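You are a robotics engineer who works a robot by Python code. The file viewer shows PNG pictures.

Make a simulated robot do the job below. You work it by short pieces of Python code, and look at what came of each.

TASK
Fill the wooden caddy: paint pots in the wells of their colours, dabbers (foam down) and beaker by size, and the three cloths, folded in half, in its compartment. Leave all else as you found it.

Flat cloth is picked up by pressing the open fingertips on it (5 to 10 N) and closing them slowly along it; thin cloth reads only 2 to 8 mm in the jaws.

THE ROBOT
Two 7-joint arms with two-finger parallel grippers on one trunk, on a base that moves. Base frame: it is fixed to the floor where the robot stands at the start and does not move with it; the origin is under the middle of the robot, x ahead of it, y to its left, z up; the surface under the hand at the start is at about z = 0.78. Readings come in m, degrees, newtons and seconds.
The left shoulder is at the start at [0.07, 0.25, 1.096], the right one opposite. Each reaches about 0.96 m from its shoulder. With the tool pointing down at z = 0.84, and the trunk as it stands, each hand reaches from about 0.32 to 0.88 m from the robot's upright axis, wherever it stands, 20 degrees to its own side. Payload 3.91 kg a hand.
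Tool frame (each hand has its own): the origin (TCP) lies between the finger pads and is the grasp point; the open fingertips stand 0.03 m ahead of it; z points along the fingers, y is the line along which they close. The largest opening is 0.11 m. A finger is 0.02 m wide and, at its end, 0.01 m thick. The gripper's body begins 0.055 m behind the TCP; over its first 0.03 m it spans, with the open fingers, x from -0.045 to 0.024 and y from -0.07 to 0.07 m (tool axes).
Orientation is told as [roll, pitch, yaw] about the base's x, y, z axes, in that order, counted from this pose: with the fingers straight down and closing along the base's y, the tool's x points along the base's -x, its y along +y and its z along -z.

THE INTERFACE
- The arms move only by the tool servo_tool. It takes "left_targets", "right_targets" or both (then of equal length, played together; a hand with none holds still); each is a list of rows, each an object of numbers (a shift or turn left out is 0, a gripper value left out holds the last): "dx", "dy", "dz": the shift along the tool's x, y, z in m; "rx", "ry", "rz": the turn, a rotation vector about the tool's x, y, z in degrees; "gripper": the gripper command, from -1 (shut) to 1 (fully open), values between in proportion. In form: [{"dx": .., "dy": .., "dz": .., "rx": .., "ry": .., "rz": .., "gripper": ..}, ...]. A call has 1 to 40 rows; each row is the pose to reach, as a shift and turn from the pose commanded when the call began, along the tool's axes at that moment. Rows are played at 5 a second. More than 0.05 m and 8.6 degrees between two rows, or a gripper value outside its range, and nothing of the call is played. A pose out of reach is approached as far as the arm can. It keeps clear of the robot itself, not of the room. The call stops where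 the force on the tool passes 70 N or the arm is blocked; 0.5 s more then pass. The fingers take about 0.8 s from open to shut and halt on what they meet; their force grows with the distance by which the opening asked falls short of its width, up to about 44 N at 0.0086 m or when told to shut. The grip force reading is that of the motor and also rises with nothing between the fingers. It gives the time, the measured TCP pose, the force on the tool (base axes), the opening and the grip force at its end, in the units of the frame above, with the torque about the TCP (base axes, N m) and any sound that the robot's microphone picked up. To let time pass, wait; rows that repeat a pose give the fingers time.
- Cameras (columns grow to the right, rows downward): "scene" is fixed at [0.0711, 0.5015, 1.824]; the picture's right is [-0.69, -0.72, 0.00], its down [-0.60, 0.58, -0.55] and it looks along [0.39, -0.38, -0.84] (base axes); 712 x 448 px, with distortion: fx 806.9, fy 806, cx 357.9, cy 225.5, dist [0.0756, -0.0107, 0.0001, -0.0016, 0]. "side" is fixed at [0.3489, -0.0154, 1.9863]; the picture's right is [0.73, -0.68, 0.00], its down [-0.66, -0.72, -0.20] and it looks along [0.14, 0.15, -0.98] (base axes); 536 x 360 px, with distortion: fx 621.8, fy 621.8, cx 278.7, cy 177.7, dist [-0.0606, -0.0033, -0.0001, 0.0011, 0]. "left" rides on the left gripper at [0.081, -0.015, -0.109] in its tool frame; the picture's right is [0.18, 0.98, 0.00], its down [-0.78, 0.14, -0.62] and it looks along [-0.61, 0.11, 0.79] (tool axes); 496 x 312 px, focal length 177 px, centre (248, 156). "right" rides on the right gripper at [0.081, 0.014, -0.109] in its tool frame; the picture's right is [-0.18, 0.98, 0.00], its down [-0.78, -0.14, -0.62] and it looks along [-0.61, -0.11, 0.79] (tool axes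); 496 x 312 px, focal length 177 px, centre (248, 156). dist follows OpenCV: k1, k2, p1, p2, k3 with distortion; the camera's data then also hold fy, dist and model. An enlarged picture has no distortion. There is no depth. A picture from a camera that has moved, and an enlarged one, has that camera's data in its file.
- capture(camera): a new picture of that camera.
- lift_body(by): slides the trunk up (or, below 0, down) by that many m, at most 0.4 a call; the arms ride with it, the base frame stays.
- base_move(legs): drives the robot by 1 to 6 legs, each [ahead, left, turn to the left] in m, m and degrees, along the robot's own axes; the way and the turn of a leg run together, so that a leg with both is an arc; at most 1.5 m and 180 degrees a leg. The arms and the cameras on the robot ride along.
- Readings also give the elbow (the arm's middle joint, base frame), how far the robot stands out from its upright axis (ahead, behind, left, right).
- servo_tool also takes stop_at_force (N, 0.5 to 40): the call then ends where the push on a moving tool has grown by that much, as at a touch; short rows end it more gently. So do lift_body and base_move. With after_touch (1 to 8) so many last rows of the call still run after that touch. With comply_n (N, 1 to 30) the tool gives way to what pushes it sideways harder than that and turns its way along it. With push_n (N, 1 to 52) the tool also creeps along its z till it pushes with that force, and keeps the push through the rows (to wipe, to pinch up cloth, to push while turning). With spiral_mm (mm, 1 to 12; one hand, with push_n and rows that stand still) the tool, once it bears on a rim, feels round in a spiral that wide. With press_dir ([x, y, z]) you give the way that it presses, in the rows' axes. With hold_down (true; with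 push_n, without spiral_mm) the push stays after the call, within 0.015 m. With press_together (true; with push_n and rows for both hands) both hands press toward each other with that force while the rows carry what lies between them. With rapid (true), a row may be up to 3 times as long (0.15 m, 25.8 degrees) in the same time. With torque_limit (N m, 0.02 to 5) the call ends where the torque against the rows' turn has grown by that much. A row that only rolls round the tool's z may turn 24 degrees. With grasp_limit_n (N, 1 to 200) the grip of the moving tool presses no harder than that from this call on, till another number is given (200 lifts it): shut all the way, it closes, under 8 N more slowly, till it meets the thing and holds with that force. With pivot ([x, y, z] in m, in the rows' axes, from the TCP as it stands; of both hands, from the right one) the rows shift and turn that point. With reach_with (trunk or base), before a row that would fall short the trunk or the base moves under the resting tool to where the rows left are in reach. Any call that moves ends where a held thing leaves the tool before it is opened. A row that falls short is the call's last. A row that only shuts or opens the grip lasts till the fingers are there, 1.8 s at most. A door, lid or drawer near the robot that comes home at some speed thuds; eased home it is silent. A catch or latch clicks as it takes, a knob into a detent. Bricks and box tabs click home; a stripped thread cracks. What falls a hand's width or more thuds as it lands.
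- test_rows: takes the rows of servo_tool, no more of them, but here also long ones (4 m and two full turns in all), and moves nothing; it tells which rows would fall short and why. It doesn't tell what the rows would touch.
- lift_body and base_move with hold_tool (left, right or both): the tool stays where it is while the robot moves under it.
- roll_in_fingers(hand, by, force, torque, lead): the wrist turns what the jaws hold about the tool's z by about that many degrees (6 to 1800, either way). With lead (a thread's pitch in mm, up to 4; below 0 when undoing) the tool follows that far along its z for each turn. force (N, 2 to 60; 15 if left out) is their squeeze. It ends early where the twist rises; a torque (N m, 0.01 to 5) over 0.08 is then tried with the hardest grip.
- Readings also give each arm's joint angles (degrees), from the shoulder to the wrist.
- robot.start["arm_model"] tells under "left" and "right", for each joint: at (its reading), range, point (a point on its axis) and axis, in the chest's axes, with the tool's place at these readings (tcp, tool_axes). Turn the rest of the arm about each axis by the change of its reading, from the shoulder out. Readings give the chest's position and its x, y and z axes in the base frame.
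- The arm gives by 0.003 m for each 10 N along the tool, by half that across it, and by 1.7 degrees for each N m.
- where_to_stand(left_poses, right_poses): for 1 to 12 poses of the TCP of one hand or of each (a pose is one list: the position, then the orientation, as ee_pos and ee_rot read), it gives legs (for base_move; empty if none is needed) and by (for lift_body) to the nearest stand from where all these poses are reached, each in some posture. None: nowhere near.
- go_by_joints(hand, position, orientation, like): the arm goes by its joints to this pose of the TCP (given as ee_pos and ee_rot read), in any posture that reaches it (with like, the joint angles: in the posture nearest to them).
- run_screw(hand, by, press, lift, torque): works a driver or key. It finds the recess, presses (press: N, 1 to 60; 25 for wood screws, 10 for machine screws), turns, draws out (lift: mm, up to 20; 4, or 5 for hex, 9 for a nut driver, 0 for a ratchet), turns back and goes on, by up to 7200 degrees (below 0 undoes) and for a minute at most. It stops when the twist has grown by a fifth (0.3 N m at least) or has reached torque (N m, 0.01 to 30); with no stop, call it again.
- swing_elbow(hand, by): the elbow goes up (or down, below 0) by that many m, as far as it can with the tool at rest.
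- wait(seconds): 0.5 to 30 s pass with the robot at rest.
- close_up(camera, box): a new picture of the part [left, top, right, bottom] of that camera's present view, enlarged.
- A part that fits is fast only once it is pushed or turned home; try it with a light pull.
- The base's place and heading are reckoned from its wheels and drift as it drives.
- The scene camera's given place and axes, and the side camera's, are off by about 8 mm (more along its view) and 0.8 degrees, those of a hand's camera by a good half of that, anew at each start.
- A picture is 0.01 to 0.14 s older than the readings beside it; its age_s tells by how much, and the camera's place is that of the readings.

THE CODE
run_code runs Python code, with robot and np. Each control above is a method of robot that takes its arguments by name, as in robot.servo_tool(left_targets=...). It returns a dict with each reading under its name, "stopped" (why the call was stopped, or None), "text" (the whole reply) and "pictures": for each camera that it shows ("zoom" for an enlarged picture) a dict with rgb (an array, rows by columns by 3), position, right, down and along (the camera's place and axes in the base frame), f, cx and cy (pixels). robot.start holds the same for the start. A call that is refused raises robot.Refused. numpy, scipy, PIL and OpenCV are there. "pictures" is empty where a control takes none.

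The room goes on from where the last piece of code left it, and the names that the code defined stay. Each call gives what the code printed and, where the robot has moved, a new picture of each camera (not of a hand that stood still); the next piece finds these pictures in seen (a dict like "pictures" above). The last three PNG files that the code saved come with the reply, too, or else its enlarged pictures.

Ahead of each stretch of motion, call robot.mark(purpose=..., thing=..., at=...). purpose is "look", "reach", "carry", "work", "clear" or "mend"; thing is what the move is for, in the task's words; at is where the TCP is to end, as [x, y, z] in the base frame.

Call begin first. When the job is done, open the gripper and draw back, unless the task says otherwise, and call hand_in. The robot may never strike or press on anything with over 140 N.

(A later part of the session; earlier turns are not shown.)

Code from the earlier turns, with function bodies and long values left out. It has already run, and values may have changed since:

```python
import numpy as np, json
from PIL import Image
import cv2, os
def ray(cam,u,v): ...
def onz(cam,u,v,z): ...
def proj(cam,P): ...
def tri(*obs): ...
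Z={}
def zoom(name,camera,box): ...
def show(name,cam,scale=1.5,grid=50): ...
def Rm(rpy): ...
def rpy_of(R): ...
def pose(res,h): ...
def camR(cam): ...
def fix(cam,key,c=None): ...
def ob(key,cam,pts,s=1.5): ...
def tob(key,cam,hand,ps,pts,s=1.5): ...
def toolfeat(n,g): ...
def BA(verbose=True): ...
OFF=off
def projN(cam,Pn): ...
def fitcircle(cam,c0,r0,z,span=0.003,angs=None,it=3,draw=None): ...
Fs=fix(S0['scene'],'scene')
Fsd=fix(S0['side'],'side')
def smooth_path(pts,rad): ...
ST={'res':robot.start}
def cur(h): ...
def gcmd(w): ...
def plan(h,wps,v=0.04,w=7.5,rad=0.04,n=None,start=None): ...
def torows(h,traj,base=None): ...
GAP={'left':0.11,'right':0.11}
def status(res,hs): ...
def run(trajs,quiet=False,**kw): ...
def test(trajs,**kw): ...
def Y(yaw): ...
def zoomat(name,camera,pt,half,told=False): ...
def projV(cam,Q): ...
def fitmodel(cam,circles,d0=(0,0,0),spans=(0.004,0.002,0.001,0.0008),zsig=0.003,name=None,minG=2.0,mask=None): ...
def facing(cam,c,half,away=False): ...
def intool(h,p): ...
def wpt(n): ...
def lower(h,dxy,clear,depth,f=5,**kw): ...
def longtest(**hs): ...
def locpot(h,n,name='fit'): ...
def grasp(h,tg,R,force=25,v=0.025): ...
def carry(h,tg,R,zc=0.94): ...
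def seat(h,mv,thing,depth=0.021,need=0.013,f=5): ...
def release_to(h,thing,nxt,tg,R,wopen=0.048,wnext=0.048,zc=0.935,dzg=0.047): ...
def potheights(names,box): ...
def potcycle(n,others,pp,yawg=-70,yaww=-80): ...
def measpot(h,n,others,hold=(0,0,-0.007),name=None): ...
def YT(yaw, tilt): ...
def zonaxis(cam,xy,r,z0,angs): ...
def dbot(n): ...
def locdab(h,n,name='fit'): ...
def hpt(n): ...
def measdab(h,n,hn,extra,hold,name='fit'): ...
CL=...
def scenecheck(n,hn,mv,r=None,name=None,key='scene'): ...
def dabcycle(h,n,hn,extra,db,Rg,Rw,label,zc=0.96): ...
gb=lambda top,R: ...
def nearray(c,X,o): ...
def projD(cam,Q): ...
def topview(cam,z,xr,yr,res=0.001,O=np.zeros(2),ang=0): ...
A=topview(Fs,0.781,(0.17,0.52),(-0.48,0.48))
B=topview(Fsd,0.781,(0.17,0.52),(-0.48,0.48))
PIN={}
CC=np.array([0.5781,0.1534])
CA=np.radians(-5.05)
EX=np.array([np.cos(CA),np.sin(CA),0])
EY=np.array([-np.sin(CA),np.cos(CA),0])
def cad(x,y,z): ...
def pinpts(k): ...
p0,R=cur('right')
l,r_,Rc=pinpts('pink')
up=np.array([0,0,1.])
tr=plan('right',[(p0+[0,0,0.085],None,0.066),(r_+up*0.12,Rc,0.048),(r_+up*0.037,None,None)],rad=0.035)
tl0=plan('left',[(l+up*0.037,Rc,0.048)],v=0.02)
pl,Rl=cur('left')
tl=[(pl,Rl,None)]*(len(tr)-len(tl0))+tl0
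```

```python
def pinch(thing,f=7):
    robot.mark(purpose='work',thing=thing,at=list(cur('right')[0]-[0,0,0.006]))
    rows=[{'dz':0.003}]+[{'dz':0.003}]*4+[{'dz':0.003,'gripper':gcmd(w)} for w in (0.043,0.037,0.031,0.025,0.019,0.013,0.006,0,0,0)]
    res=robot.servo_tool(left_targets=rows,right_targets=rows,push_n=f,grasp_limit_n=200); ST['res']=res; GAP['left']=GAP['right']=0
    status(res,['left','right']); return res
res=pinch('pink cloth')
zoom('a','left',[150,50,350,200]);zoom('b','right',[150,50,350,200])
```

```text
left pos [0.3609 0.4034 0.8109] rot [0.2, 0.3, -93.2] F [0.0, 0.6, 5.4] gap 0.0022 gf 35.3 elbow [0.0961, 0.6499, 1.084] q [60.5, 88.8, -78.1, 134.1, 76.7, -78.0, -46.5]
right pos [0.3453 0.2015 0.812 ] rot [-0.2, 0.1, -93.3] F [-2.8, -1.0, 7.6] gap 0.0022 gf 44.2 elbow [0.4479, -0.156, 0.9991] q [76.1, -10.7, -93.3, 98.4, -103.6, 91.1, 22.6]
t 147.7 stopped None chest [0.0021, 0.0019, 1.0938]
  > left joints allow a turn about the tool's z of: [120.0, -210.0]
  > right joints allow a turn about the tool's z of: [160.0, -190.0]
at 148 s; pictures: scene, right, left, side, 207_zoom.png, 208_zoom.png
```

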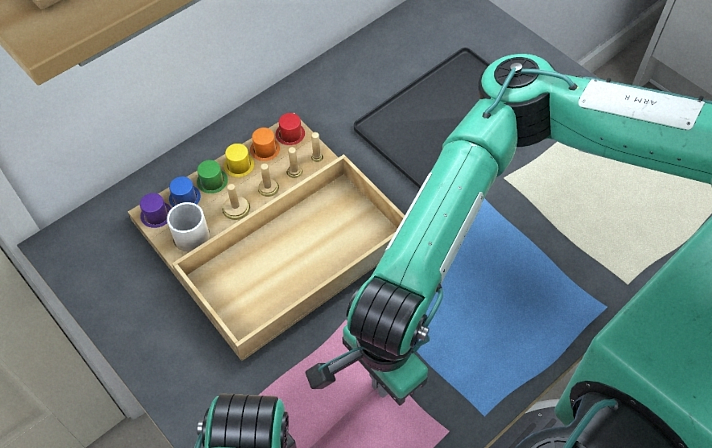

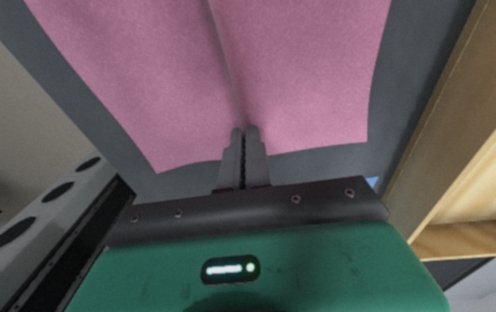

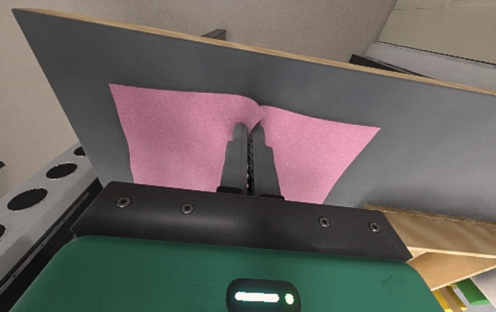

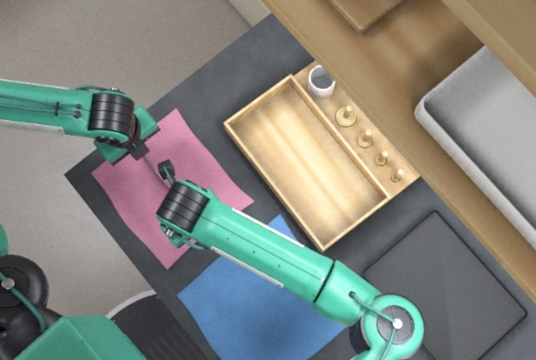

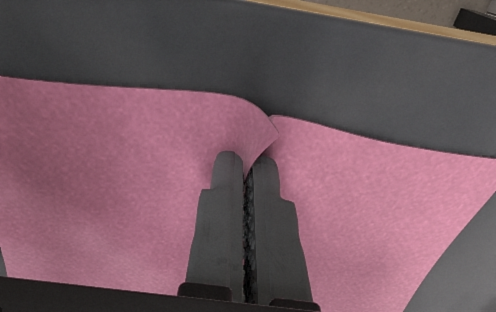

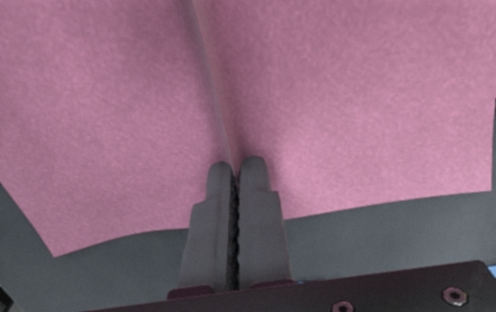

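```python
for h,uv in (('left',[(109,84),(380,128)]),('right',[(156,173),(367,141)])):
    c=fix(seen[h],h); q=[onz(c,*x,0.781-OFF[h][2]) for x in uv]; print(h,[intool(h,x) for x in q])
def both(mids,yaws,half,v=0.03,rad=0.05,n=None):
    """plan the middle between the hands (true frame); hands keep their distance"""
    pl,Rl=cur('left');pr,Rr=cur('right')
    m0=(pl+OFF['left']+pr+OFF['right'])/2; dv=(pl+OFF['left']-pr-OFF['right'])/2
    y0=-np.degrees(np.arctan2(dv[0],dv[1]))
    t=plan('left',[(m,Y(y),None) for m,y in zip(mids,yaws)],v=v,rad=rad,start=(m0,Y(y0)),n=n)
    h0=np.linalg.norm(dv[:2]); out={'left':[],'right':[]}
    for i,(p,R,_) in enumerate(t):
        y=np.radians(rpy_of(R)[2]); f=min(1,(i+1)/4); hh=h0+((half or h0)-h0)*f; e=np.array([-np.sin(y),np.cos(y),0])*hh+[0,0,dv[2]*(1-f)]
        Rh=Y(np.degrees(y)-90)
        out['left'].append((p+e-OFF['left'],Rh,None));out['right'].append((p-e-OFF['right'],Rh,None))
    return out,m0,y0,h0
def clothlift(thing,xe=0.05,z=0.975):
    _,m0,y0,h0=both([cur('left')[0]],[0],None)
    tj,_,_,_=both([(m0[0],m0[1],z+0.01),cad(xe,0,z)],[y0,-5.05],None,v=0.028,rad=0.05)
    print(len(tj['left']),h0)
    robot.mark(purpose='carry',thing=thing,at=list(tj['right'][-1][0]))
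    return run(tj)
res=clothlift('pink cloth')
```

```text
left [array([ 0.0245, -0.1046,  0.0287]), array([0.0248, 0.1075, 0.0294])]
right [array([-0.0313, -0.1067,  0.0316]), array([-0.03  ,  0.1122,  0.0309])]
19 0.0996574633431937
left pos [0.6397 0.249  0.9731] rot [-0.3, -0.1, -95.2] F [-0.5, -1.6, 0.1] gap 0.0022 gf 35.3 elbow [0.381, 0.501, 1.0728] q [84.2, 41.5, -71.3, 90.8, 85.7, -104.9, -47.1]
right pos [0.6174 0.048  0.9741] rot [0.4, -0.3, -94.9] F [-0.3, 1.7, -0.2] gap 0.0022 gf 43.6 elbow [0.4678, -0.291, 1.1219] q [93.1, 8.7, -84.0, 78.7, -89.0, 97.0, -14.9]
t 152.0 stopped None chest [0.005, 0.0015, 1.098]
  > left joints allow a turn about the tool's z of: [120.0, -220.0]
  > right joints allow a turn about the tool's z of: [190.0, -150.0]
at 152 s; pictures: scene, right, left, side
```

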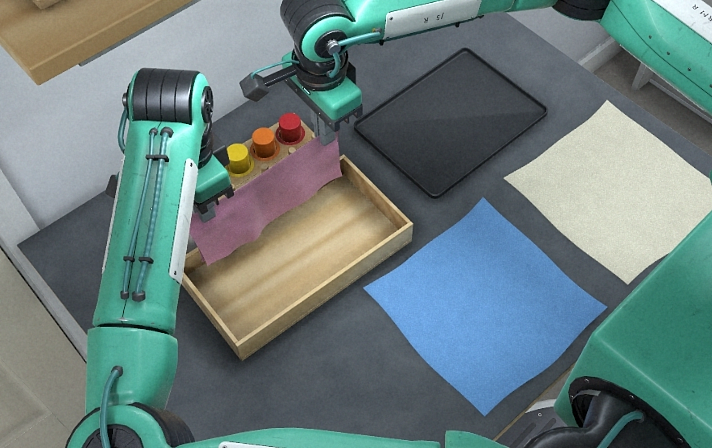

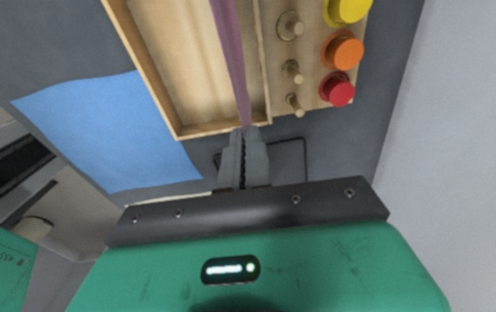

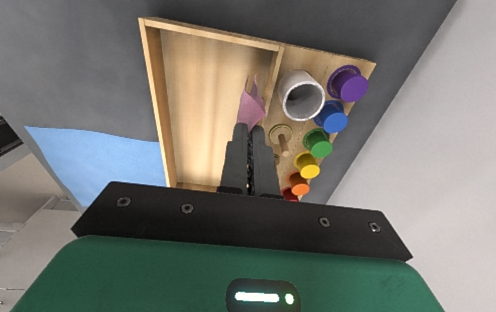

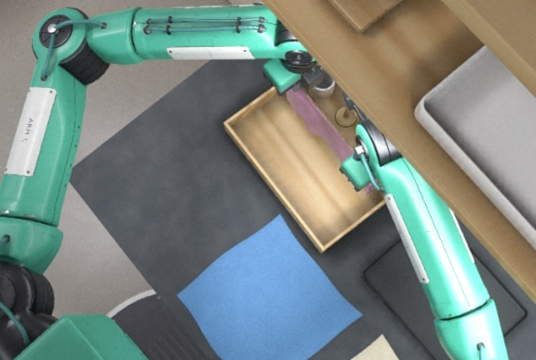

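```python
zoom('a','scene',[170,120,370,280]);zoom('b','left',[190,50,310,150]);zoom('c','side',[260,60,410,210])
```

```text
at 153 s; pictures: 212_zoom.png, 213_zoom.png, 214_zoom.png
```

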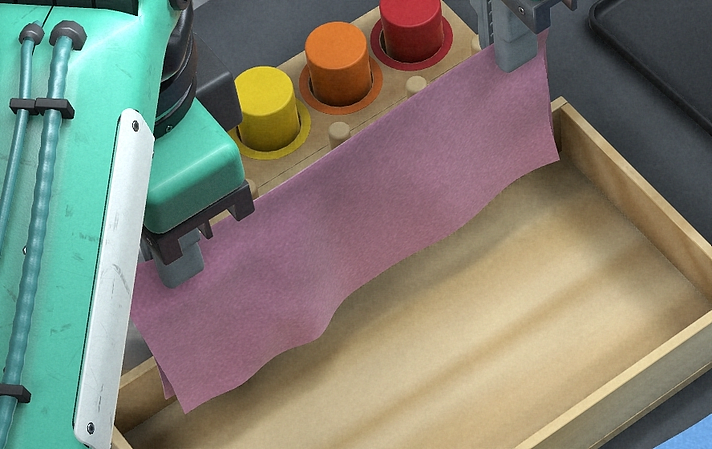

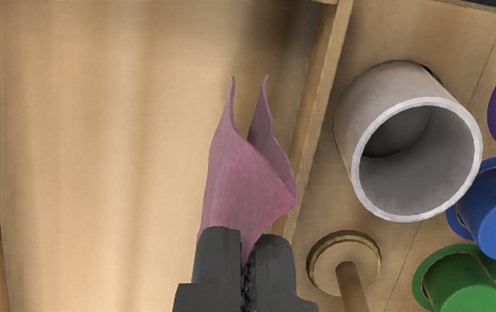

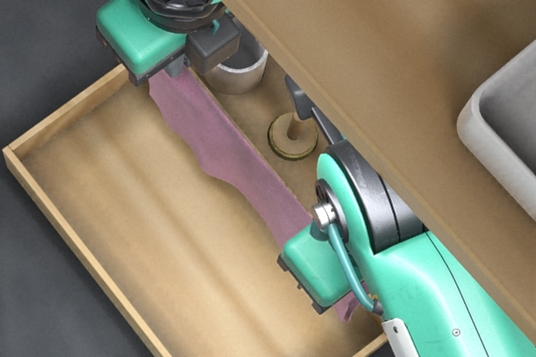

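```python
def tocad(p): q=np.array(p)-[*CC,0]; return np.array([q@EX,q@EY,q[2]])
ca=fix(Z['a'],'scene');cb=fix(Z['b'],'left');cb['position']=cb['position']+OFF['left'];cc=fix(Z['c'],'side')
for o in [((ca,186,413),(cb,232,75)),((ca,165,399),(cb,268,73)),((ca,560,160),(cc,346,321)),((ca,322,335),(cc,203,171))]:
    q,e=tri(*o);print(tocad(q),e)
print(tocad(cur('left')[0]+OFF['left']),tocad(cur('right')[0]+OFF['right']))
```

```text
[0.0415 0.1195 0.832 ] [0.0006, 0.0006]
[0.0559 0.1228 0.8308] [0.0003, 0.0003]
[ 0.0489 -0.1258  0.8305] [0.0018, 0.0018]
[0.034  0.0402 0.8369] [0.0005, 0.0005]
[0.05   0.0999 0.9721] [ 0.0496 -0.099   0.9744]
at 153 s; pictures: none, as the robot has not moved
```

```python
def lay(thing,zf,L=0.112,xc=0.061,xend=-0.045,hend=0.011,dy=0.0,half=None):
    D=xc-xend
    prof=[(xc,L+0.010),(xc-0.10*D,L*0.965),(xc-0.36*D,L*0.78),(xc-0.62*D,L*0.56),(xc-0.86*D,L*0.30),(xend,hend)]
    tj,_,_,_=both([cad(x,dy,zf+h+0.03) for x,h in prof],[-5.05]*len(prof),half,v=0.014,rad=0.012)
    print(len(tj['left']))
    robot.mark(purpose='carry',thing=thing,at=list(tj['right'][-1][0]))
    return run(tj)
res=lay('pink cloth',0.7866)
zoom('a','scene',[160,140,430,370]);zoom('c','side',[210,60,410,260])
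```

```text
16
left pos [0.5455 0.2566 0.8282] rot [0.1, 0.0, -95.1] F [-0.1, 0.0, 0.9] gap 0.0022 gf 35.6 elbow [0.3191, 0.5511, 1.0111] q [69.8, 51.6, -76.0, 109.5, 77.3, -92.0, -39.0]
right pos [0.5224 0.0576 0.8303] rot [0.0, 0.0, -95.5] F [-0.7, 0.2, 7.6] gap 0.0022 gf 43.5 elbow [0.462, -0.3089, 1.0409] q [81.8, 11.4, -91.5, 95.3, -98.6, 87.5, -0.3]
t 156.9 stopped None chest [0.0036, 0.0012, 1.0977]
  > left joints allow a turn about the tool's z of: [130.0, -210.0]
  > right joints allow a turn about the tool's z of: [180.0, -170.0]
at 157 s; pictures: scene, right, left, side, 216_zoom.png, 217_zoom.png
```

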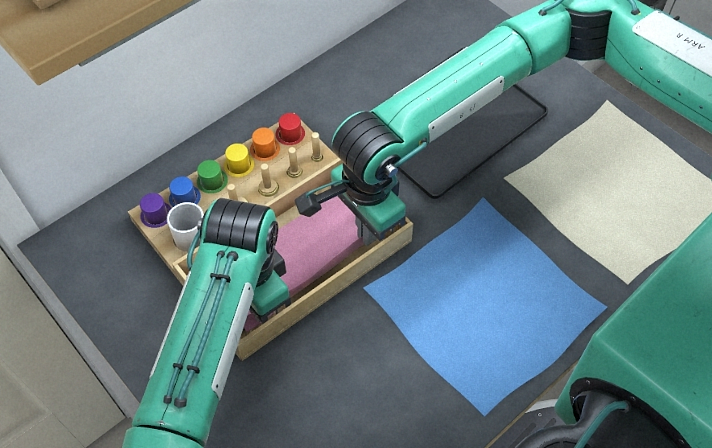

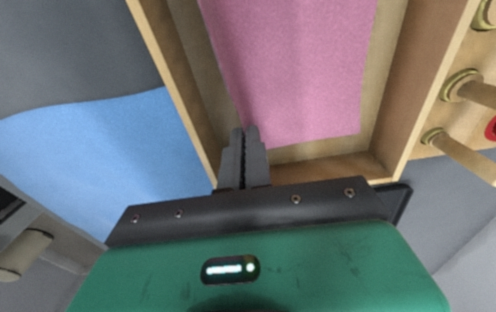

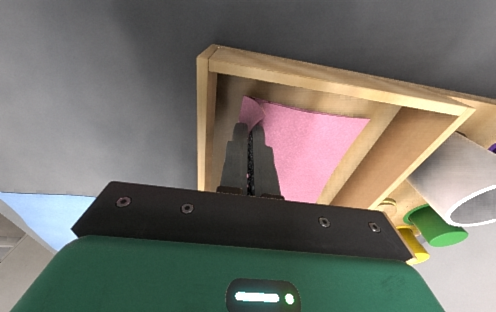

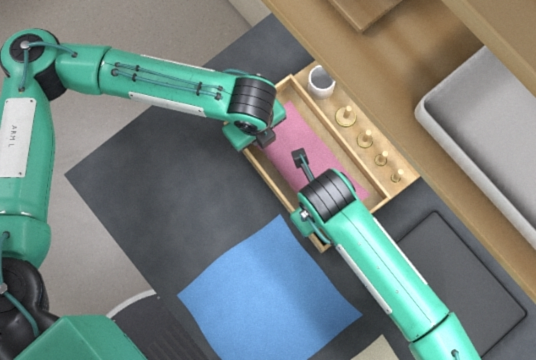

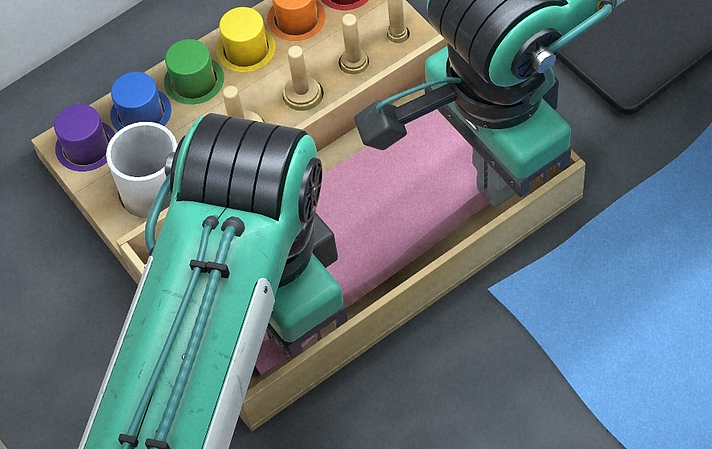

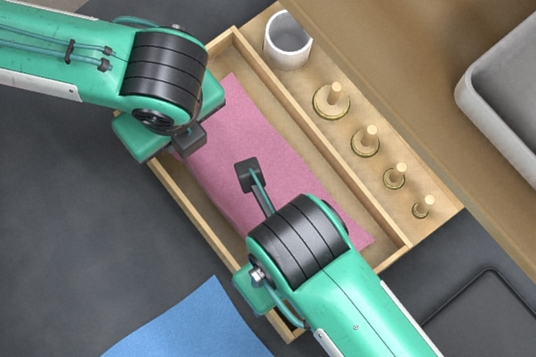

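```python
print(res['text'])
FB=fix(Z['wellsB'],'scene'); top_=onz(FB,552,237,0.828); print(tocad(top_),[tocad(onz(FB,554,301,z)) for z in (0.787,0.792,0.797)])
zoom('a','scene',[335,175,425,265]);zoom('b','right',[170,90,330,210]);zoom('c','side',[275,180,365,260])
```

```text
time: 156.9
left_ee_pos: [0.5455, 0.2566, 0.8282]
left_ee_rot: [0.1, 0.0, -95.1]
left_wrist_force: [-0.1, 0.0, 0.9]
left_ft_torque: [-0.02, -0.02, 0.01]
left_finger_gap: 0.0022
left_grasp_force: 35.6
left_joint angles: [69.8, 51.6, -76.0, 109.5, 77.3, -92.0, -39.0]
left_elbow: [0.3191, 0.5511, 1.0111]
right_ee_pos: [0.5224, 0.0576, 0.8303]
right_ee_rot: [0.0, 0.0, -95.5]
right_wrist_force: [-0.7, 0.2, 7.6]
right_ft_torque: [0.01, -0.03, 0.03]
right_finger_gap: 0.0022
right_grasp_force: 43.5
right_joint angles: [81.8, 11.4, -91.5, 95.3, -98.6, 87.5, -0.3]
right_elbow: [0.462, -0.3089, 1.0409]
left joints allow a turn about the tool's z of: [130.0, -210.0]
right joints allow a turn about the tool's z of: [180.0, -170.0]
trunk travel left (down, up): [-0.533, 0.407]
robot x, y, heading: [0.0042, -0.0039, 0.0]
stands out: [0.6, 0.29, 0.63, 0.37]
chest position: [0.0036, 0.0012, 1.0977]
chest axes: [[1.0, 0.0, -0.0035], [0.0, 1.0, -0.0011], [0.0035, 0.0011, 1.0]]
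[ 0.0773 -0.1502  0.828 ] [array([ 0.0772, -0.1499,  0.787 ]), array([ 0.0743, -0.1478,  0.792 ]), array([ 0.0713, -0.1456,  0.797 ])]
at 157 s; pictures: 219_zoom.png, 220_zoom.png, 221_zoom.png
```

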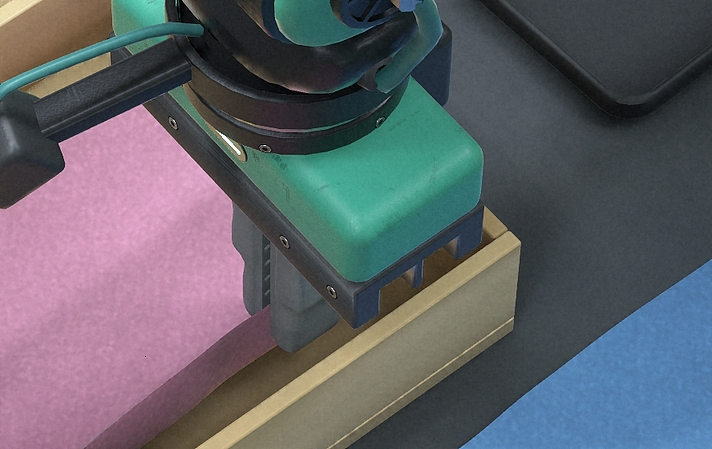

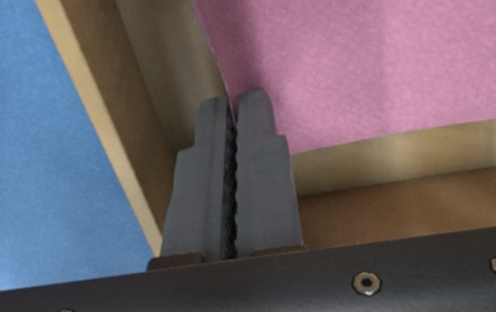

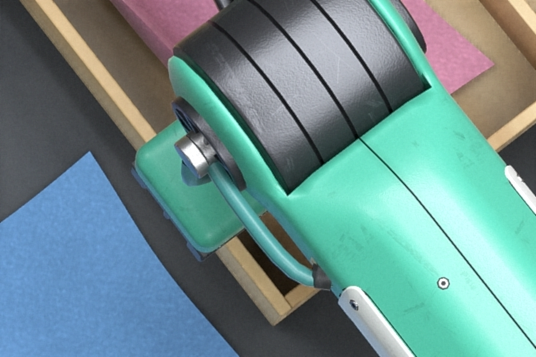

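```python
def letgo(thing):
    pl,Rl=cur('left');pr,Rr=cur('right')
    robot.mark(purpose='clear',thing=thing,at=list(pr+[0,0,0.06]))
    return run({'left':[(pl+[0,0,0.002],Rl,0.017)],'right':[(pr+[0,0,0.002],Rr,0.017)]},quiet=True)
def tocloth(k):
    l,r_,Rc=pinpts(k); tj={}
    pl,_=cur('left');pr,_=cur('right')
    mk=lambda h,p,g,n=None: plan(h,[(p+[0,0,0.045]-0.002*EX,None,0.017),(p+[0,0,0.085]-0.002*EX,None,0.02),(g+up*0.11,Rc,0.048),(g+up*0.037,None,None)],rad=0.035,v=0.035,n=n)
    n=max(len(mk('left',pl,l)),len(mk('right',pr,r_)))+1
    tj={'left':mk('left',pl,l,n),'right':mk('right',pr,r_,n)}
    robot.mark(purpose='reach',thing=k+' cloth',at=list(r_+up*0.03))
    return run(tj)
r0=letgo('pink cloth'); status(r0,['left','right'])
res=tocloth('blue')
zoom('a','scene',[160,140,430,370]);zoom('c','side',[210,60,410,260])
```

```text
left pos [0.5458 0.2566 0.8304] rot [0.1, 0.0, -95.1] F [-0.3, 0.3, 0.5] gap 0.017 gf 0.0 elbow [0.319, 0.5521, 1.0118] q [69.9, 51.6, -75.9, 109.6, 77.5, -92.2, -38.9]
right pos [0.5226 0.0567 0.8289] rot [0.0, -0.1, -95.5] F [-0.5, -0.2, 0.2] gap 0.0174 gf 0.0 elbow [0.4621, -0.31, 1.0401] q [81.7, 11.5, -91.6, 95.4, -98.6, 87.5, -0.2]
t 157.7 stopped None chest [0.0045, 0.0014, 1.0974]
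  > left joints allow a turn about the tool's z of: [130.0, -210.0]
  > right joints allow a turn about the tool's z of: [180.0, -170.0]
left pos [0.348  0.1011 0.8196] rot [0.1, 0.1, -93.1] F [-0.5, 0.3, 0.5] gap 0.0481 gf 0.1 elbow [0.383, 0.4671, 0.9748] q [68.3, 35.7, -86.0, 136.4, 71.2, -96.6, 5.9]
right pos [ 0.3325 -0.0978  0.8169] rot [-0.1, 0.2, -93.0] F [-0.5, -0.2, -0.3] gap 0.0488 gf 0.0 elbow [0.4009, -0.4622, 1.02] q [77.0, 34.8, -96.0, 138.1, -107.2, 89.0, 17.1]
t 161.9 stopped None chest [0.0036, 0.0, 1.0981]
  > left joints allow a turn about the tool's z of: [180.0, -170.0]
  > right joints allow a turn about the tool's z of: [160.0, -190.0]
at 162 s; pictures: scene, right, left, side, 224_zoom.png, 225_zoom.png
```

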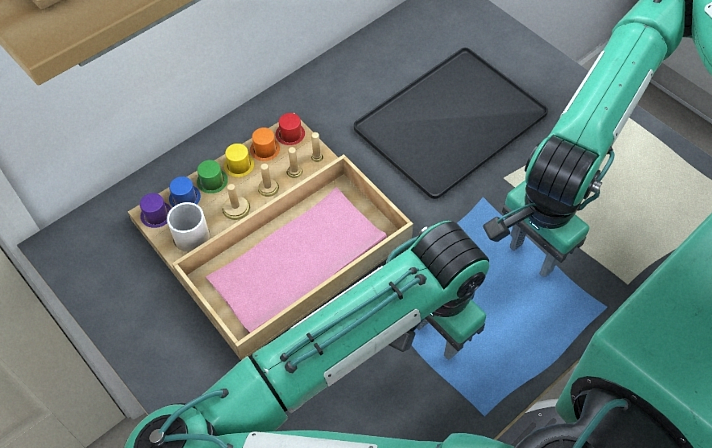

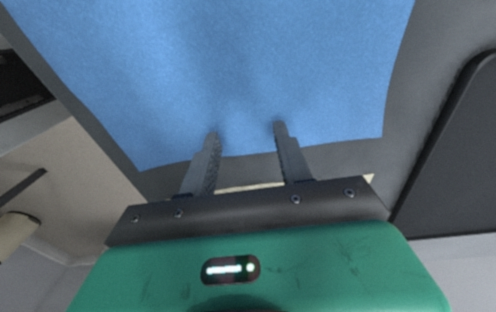

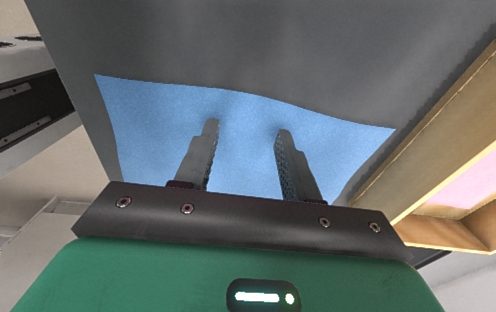

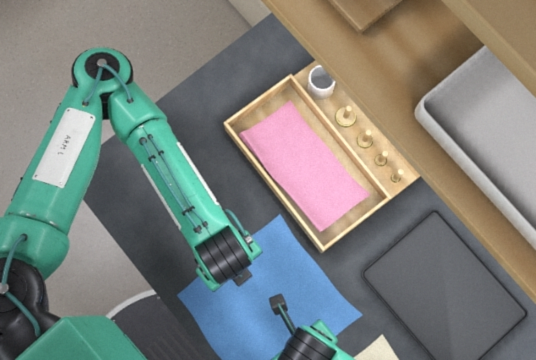

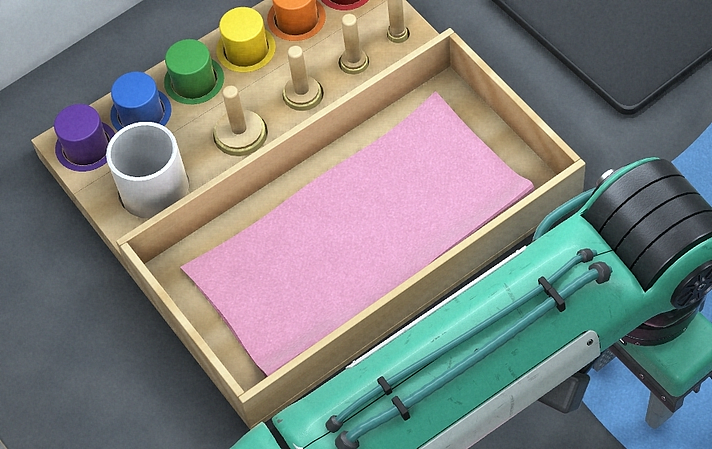

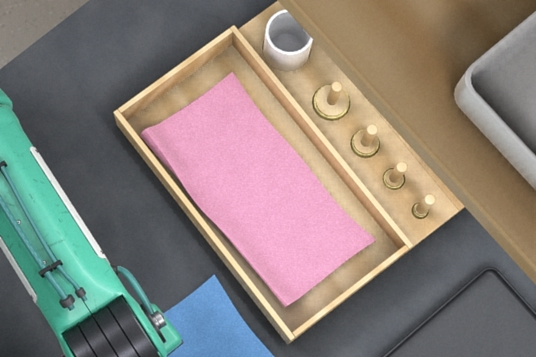

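```python
ca=fix(Z['a'],'scene');cc=fix(Z['c'],'side')
for a_,b_ in [((180,266),(233,71)),((436,91),(375,240)),((534,186),(286,307))]:
    q,e=tri((ca,*a_),(cc,*b_));print(tocad(q),e)
print(tocad(onz(cc,140,133,0.795)),tocad(onz(cc,205,222,0.795)))
for h,uv in (('left',[(94,73),(395,128)]),('right',[(139,172),(382,137)])):
    c=fix(seen[h],h); q=[onz(c,*x,0.781-OFF[h][2]) for x in uv]; print(h,[intool(h,x) for x in q])
zoom('a','scene',[290,175,400,260]);zoom('b','scene',[195,255,290,345])
```

```text
[0.058  0.1243 0.789 ] [0.0002, 0.0002]
[ 0.0635 -0.1246  0.7895] [0.0002, 0.0002]
[-0.061  -0.1239  0.8007] [0.0001, 0.0001]
[-0.0699  0.1281  0.795 ] [-0.0734  0.0037  0.795 ]
left [array([ 0.0269, -0.1197,  0.0374]), array([0.0234, 0.1281, 0.0379])]
right [array([-0.0302, -0.1286,  0.0363]), array([-0.0323,  0.129 ,  0.0359])]
at 162 s; pictures: 227_zoom.png, 228_zoom.png
```

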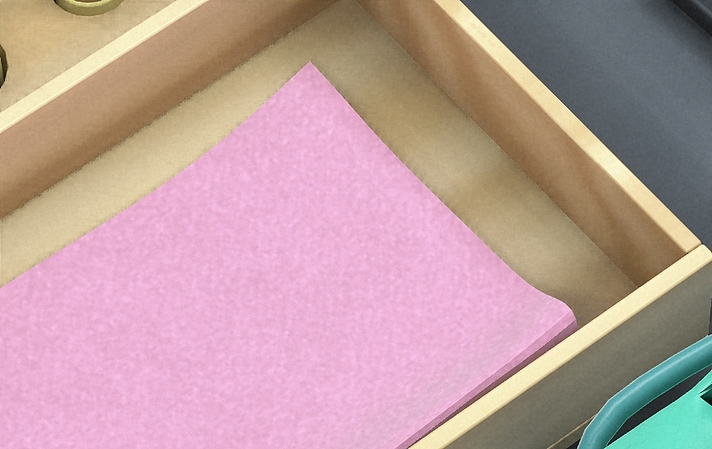

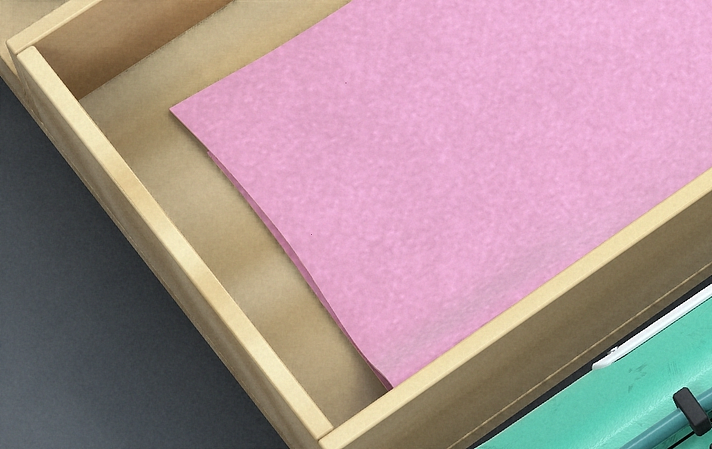

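```python
def pinch(thing,f=7,dl=0,dr=0):
    robot.mark(purpose='work',thing=thing,at=list(cur('right')[0]-[0,0,0.006]))
    def rows(dy): return [{'dz':0.001,'dy':dy}]+[{'dz':0.003,'dy':dy}]*4+[{'dz':0.003,'dy':dy,'gripper':gcmd(w)} for w in (0.043,0.037,0.031,0.025,0.019,0.013,0.006,0,0)]
    res=robot.servo_tool(left_targets=rows(dl),right_targets=rows(dr),push_n=f,grasp_limit_n=200); ST['res']=res; GAP['left']=GAP['right']=0
    status(res,['left','right']); return res
res=pinch('blue cloth',dl=0.005,dr=0.0035)
```

```text
left pos [0.3536 0.1008 0.8102] rot [0.3, 0.0, -93.1] F [0.9, -0.4, 7.3] gap 0.0022 gf 43.8 elbow [0.3799, 0.4689, 0.971] q [67.5, 36.0, -86.7, 135.2, 69.7, -95.8, 4.6]
right pos [ 0.3367 -0.0973  0.8118] rot [-0.3, 0.4, -92.8] F [-1.2, 1.3, 7.2] gap 0.0033 gf 44.3 elbow [0.3988, -0.463, 1.0171] q [76.4, 35.1, -96.2, 137.2, -107.8, 88.4, 15.7]
t 166.5 stopped None chest [0.0028, 0.0, 1.0981]
  > left joints allow a turn about the tool's z of: [180.0, -170.0]
  > right joints allow a turn about the tool's z of: [160.0, -190.0]
at 167 s; pictures: scene, right, left, side
```

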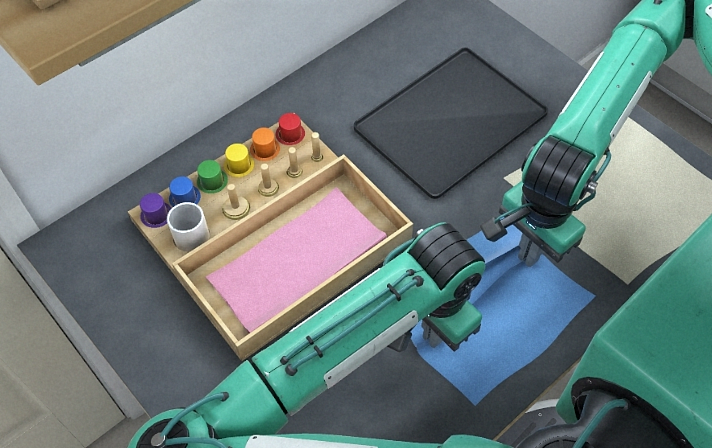

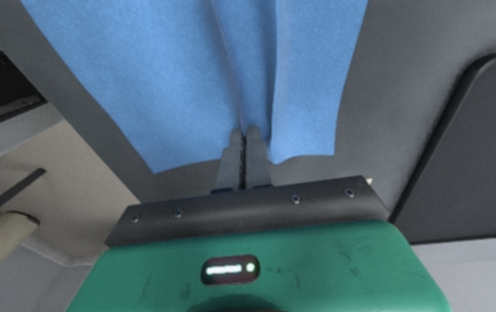

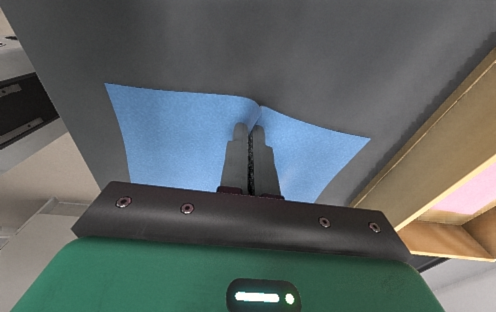

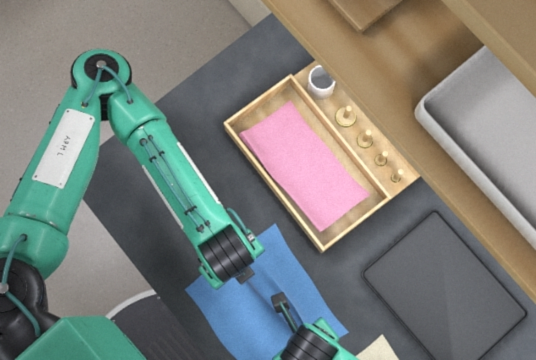

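```python
for h,uv in (('left',[(104,83),(371,138)]),('right',[(155,173),(334,155)])):
    c=fix(seen[h],h); q=[onz(c,*x,0.781-OFF[h][2]) for x in uv]; print(h,[intool(h,x) for x in q])
zoom('a','right',[190,90,350,190]);zoom('b','scene',[460,200,600,300]);zoom('c','left',[190,70,380,190])
```

```text
left [array([ 0.0252, -0.1075,  0.0276]), array([0.0151, 0.105 , 0.0288])]
right [array([-0.0312, -0.1076,  0.0314]), array([-0.0416,  0.083 ,  0.0304])]
at 167 s; pictures: 231_zoom.png, 232_zoom.png, 233_zoom.png
```

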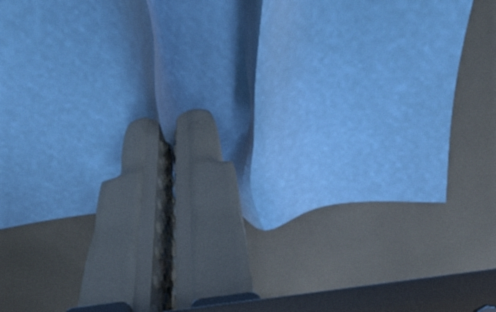

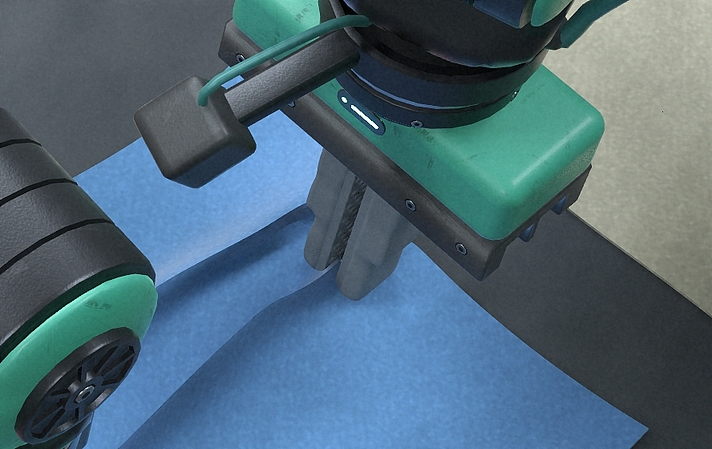

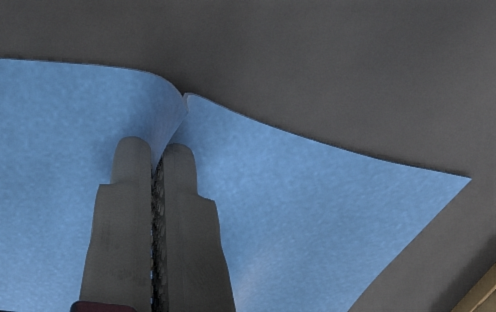

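```python
res=clothlift('blue cloth',xe=0.052,z=0.982)
zoom('a','scene',[170,110,370,280]);zoom('b','left',[190,50,310,150]);zoom('c','side',[260,60,410,210])
```

```text
20 0.09779991053165642
left pos [0.6418 0.2469 0.9791] rot [-0.2, -0.3, -94.9] F [-0.4, -0.9, 0.1] gap 0.0022 gf 43.9 elbow [0.38, 0.5029, 1.0978] q [89.3, 42.0, -77.9, 90.3, 89.6, -101.4, -46.7]
right pos [0.6199 0.0473 0.9804] rot [0.2, -0.2, -95.2] F [-0.4, 0.8, -0.3] gap 0.003 gf 43.9 elbow [0.4681, -0.29, 1.123] q [93.2, 8.5, -83.2, 77.9, -88.9, 97.8, -15.2]
t 171.7 stopped None chest [0.0051, 0.0011, 1.0976]
  > left joints allow a turn about the tool's z of: [120.0, -220.0]
  > right joints allow a turn about the tool's z of: [190.0, -150.0]
at 172 s; pictures: scene, right, left, side, 235_zoom.png, 236_zoom.png, 237_zoom.png
```

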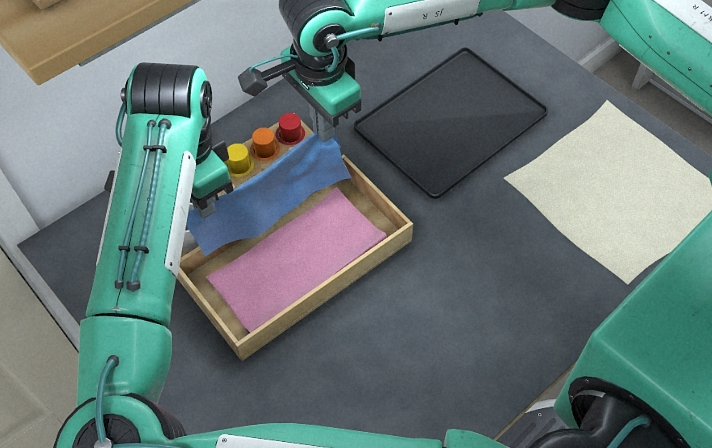

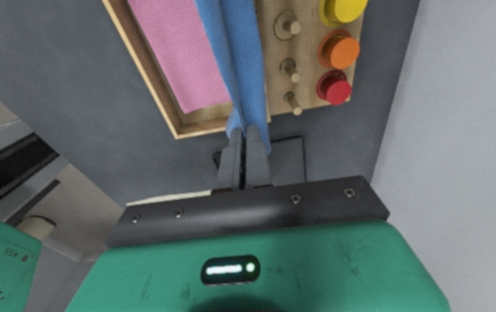

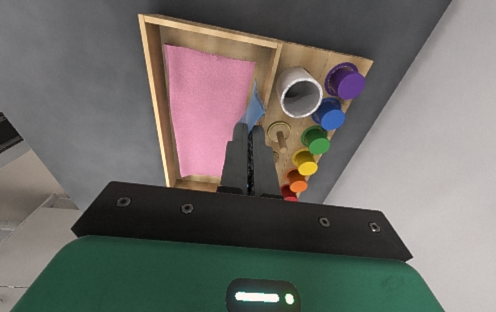

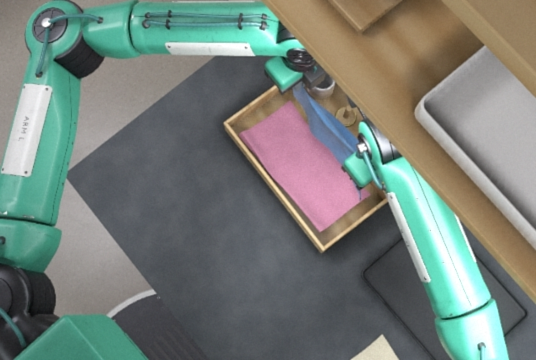

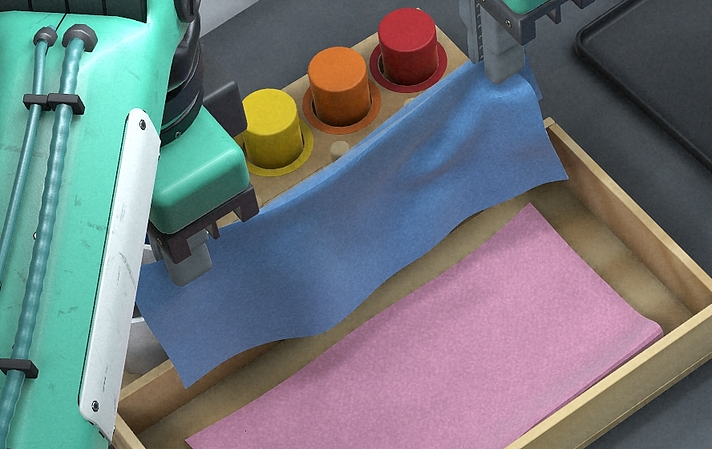

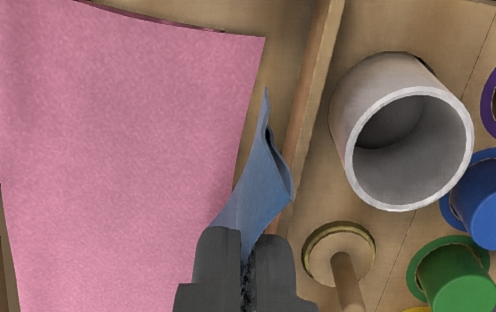

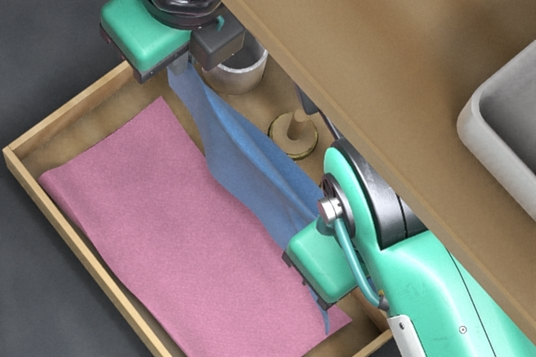

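```python
zoom('a','right',[190,70,310,180]);zoom('b','scene',[275,105,375,200]);zoom('c','right',[150,0,330,130])
```

```text
at 172 s; pictures: 239_zoom.png, 240_zoom.png, 241_zoom.png
```

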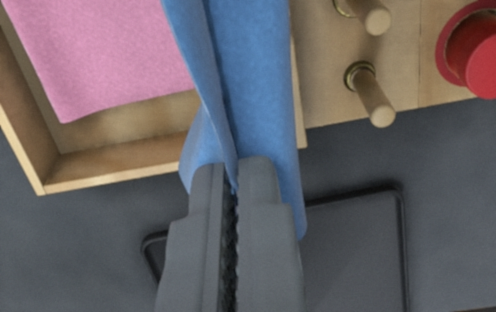

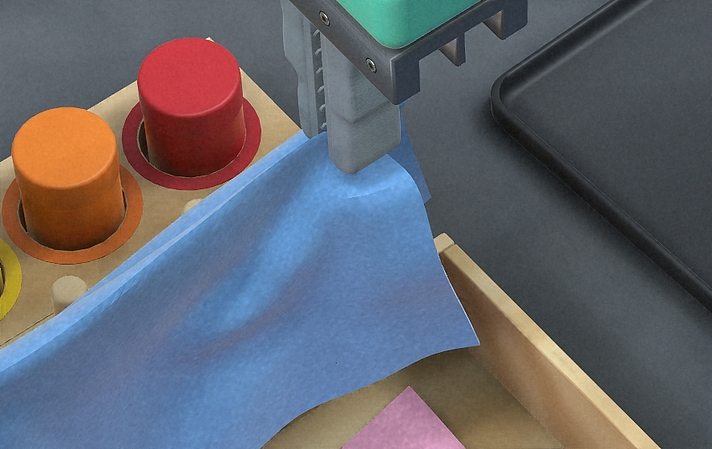

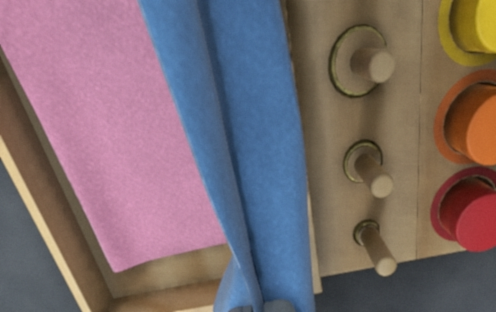

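```python
cb=fix(Z['b'],'scene')
for uv in [(430,203),(479,347),(405,105)]:
    o,d=ray(cb,*uv); oc=tocad(o); dc=np.array([d@EX,d@EY,d[2]])
    print(uv,[oc+dc*(y-oc[1])/dc[1] for y in (-0.125,-0.135,-0.145)])
print(tocad(cur('right')[0]+OFF['right']))
ca=fix(Z['a'],'right')
for uv in [(303,238),(183,185),(290,60)]:
    o,d=ray(ca,*uv); o=o+OFF['right']; oc=tocad(o); dc=np.array([d@EX,d@EY,d[2]])
    print(uv,[oc+dc*(y-oc[1])/dc[1] for y in (-0.1,-0.125,-0.135)])
zoom('c','side',[335,150,415,225])
im=Z['b']['rgb'][60:380,280:520]; show('crop',im,3)
```

```text
(430, 203) [array([ 0.0484, -0.125 ,  0.9028]), array([ 0.0621, -0.135 ,  0.8811]), array([ 0.0758, -0.145 ,  0.8593])]
(479, 347) [array([ 0.0254, -0.125 ,  0.8521]), array([ 0.0385, -0.135 ,  0.8292]), array([ 0.0517, -0.145 ,  0.8062])]
(405, 105) [array([ 0.0591, -0.125 ,  0.9398]), array([ 0.073, -0.135,  0.919]), array([ 0.0869, -0.145 ,  0.8981])]
[ 0.0522 -0.0995  0.9807]
(303, 238) [array([ 0.0709, -0.1   ,  0.9852]), array([ 0.0713, -0.125 ,  0.9537]), array([ 0.0714, -0.135 ,  0.9411])]
(183, 185) [array([ 0.0347, -0.1   ,  0.9472]), array([ 0.0242, -0.125 ,  0.9043]), array([ 0.02  , -0.135 ,  0.8872])]
(290, 60) [array([ 0.0788, -0.1   ,  0.8486]), array([ 0.0815, -0.125 ,  0.7761]), array([ 0.0826, -0.135 ,  0.7471])]
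at 172 s; pictures: crop.png
```

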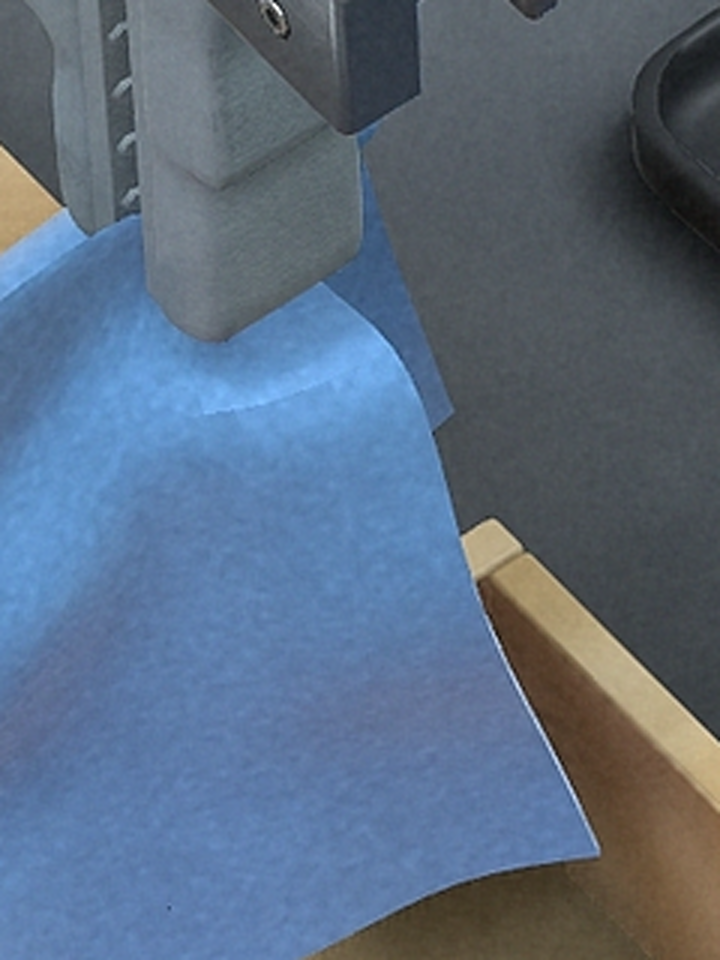

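```python
def layprof(thing,zf,prof,dy=0.0):
    tj,_,_,_=both([cad(x,dy,zf+h+0.03) for x,h in prof],[-5.05]*len(prof),None,v=0.013,rad=0.012)
    print(len(tj['left']))
    robot.mark(purpose='carry',thing=thing,at=list(tj['right'][-1][0]))
    return run(tj)
res=layprof('blue cloth',0.79,[(0.047,0.140),(0.050,0.125),(0.061,0.114),(0.048,0.104),(0.022,0.087),(-0.004,0.064),(-0.028,0.038),(-0.042,0.020)],dy=0.003)
zoom('a','scene',[160,140,430,370]);zoom('b','right',[150,20,400,190]);zoom('c','left',[190,50,400,200])
```

```text
17
left pos [0.548  0.2597 0.8409] rot [0.2, 0.1, -95.3] F [-0.1, -0.9, 0.3] gap 0.0022 gf 44.3 elbow [0.3219, 0.5552, 1.04] q [76.1, 52.5, -82.4, 109.5, 80.5, -89.5, -38.9]
right pos [0.5264 0.0597 0.8392] rot [-0.2, 0.0, -95.3] F [-0.2, 0.9, 0.7] gap 0.003 gf 44.0 elbow [0.4628, -0.307, 1.047] q [82.5, 11.1, -91.1, 94.7, -97.7, 88.0, -0.9]
t 175.7 stopped None chest [0.0045, 0.0014, 1.0987]
  > left joints allow a turn about the tool's z of: [130.0, -210.0]
  > right joints allow a turn about the tool's z of: [180.0, -170.0]
at 176 s; pictures: scene, right, left, side, 244_zoom.png, 245_zoom.png, 246_zoom.png
```

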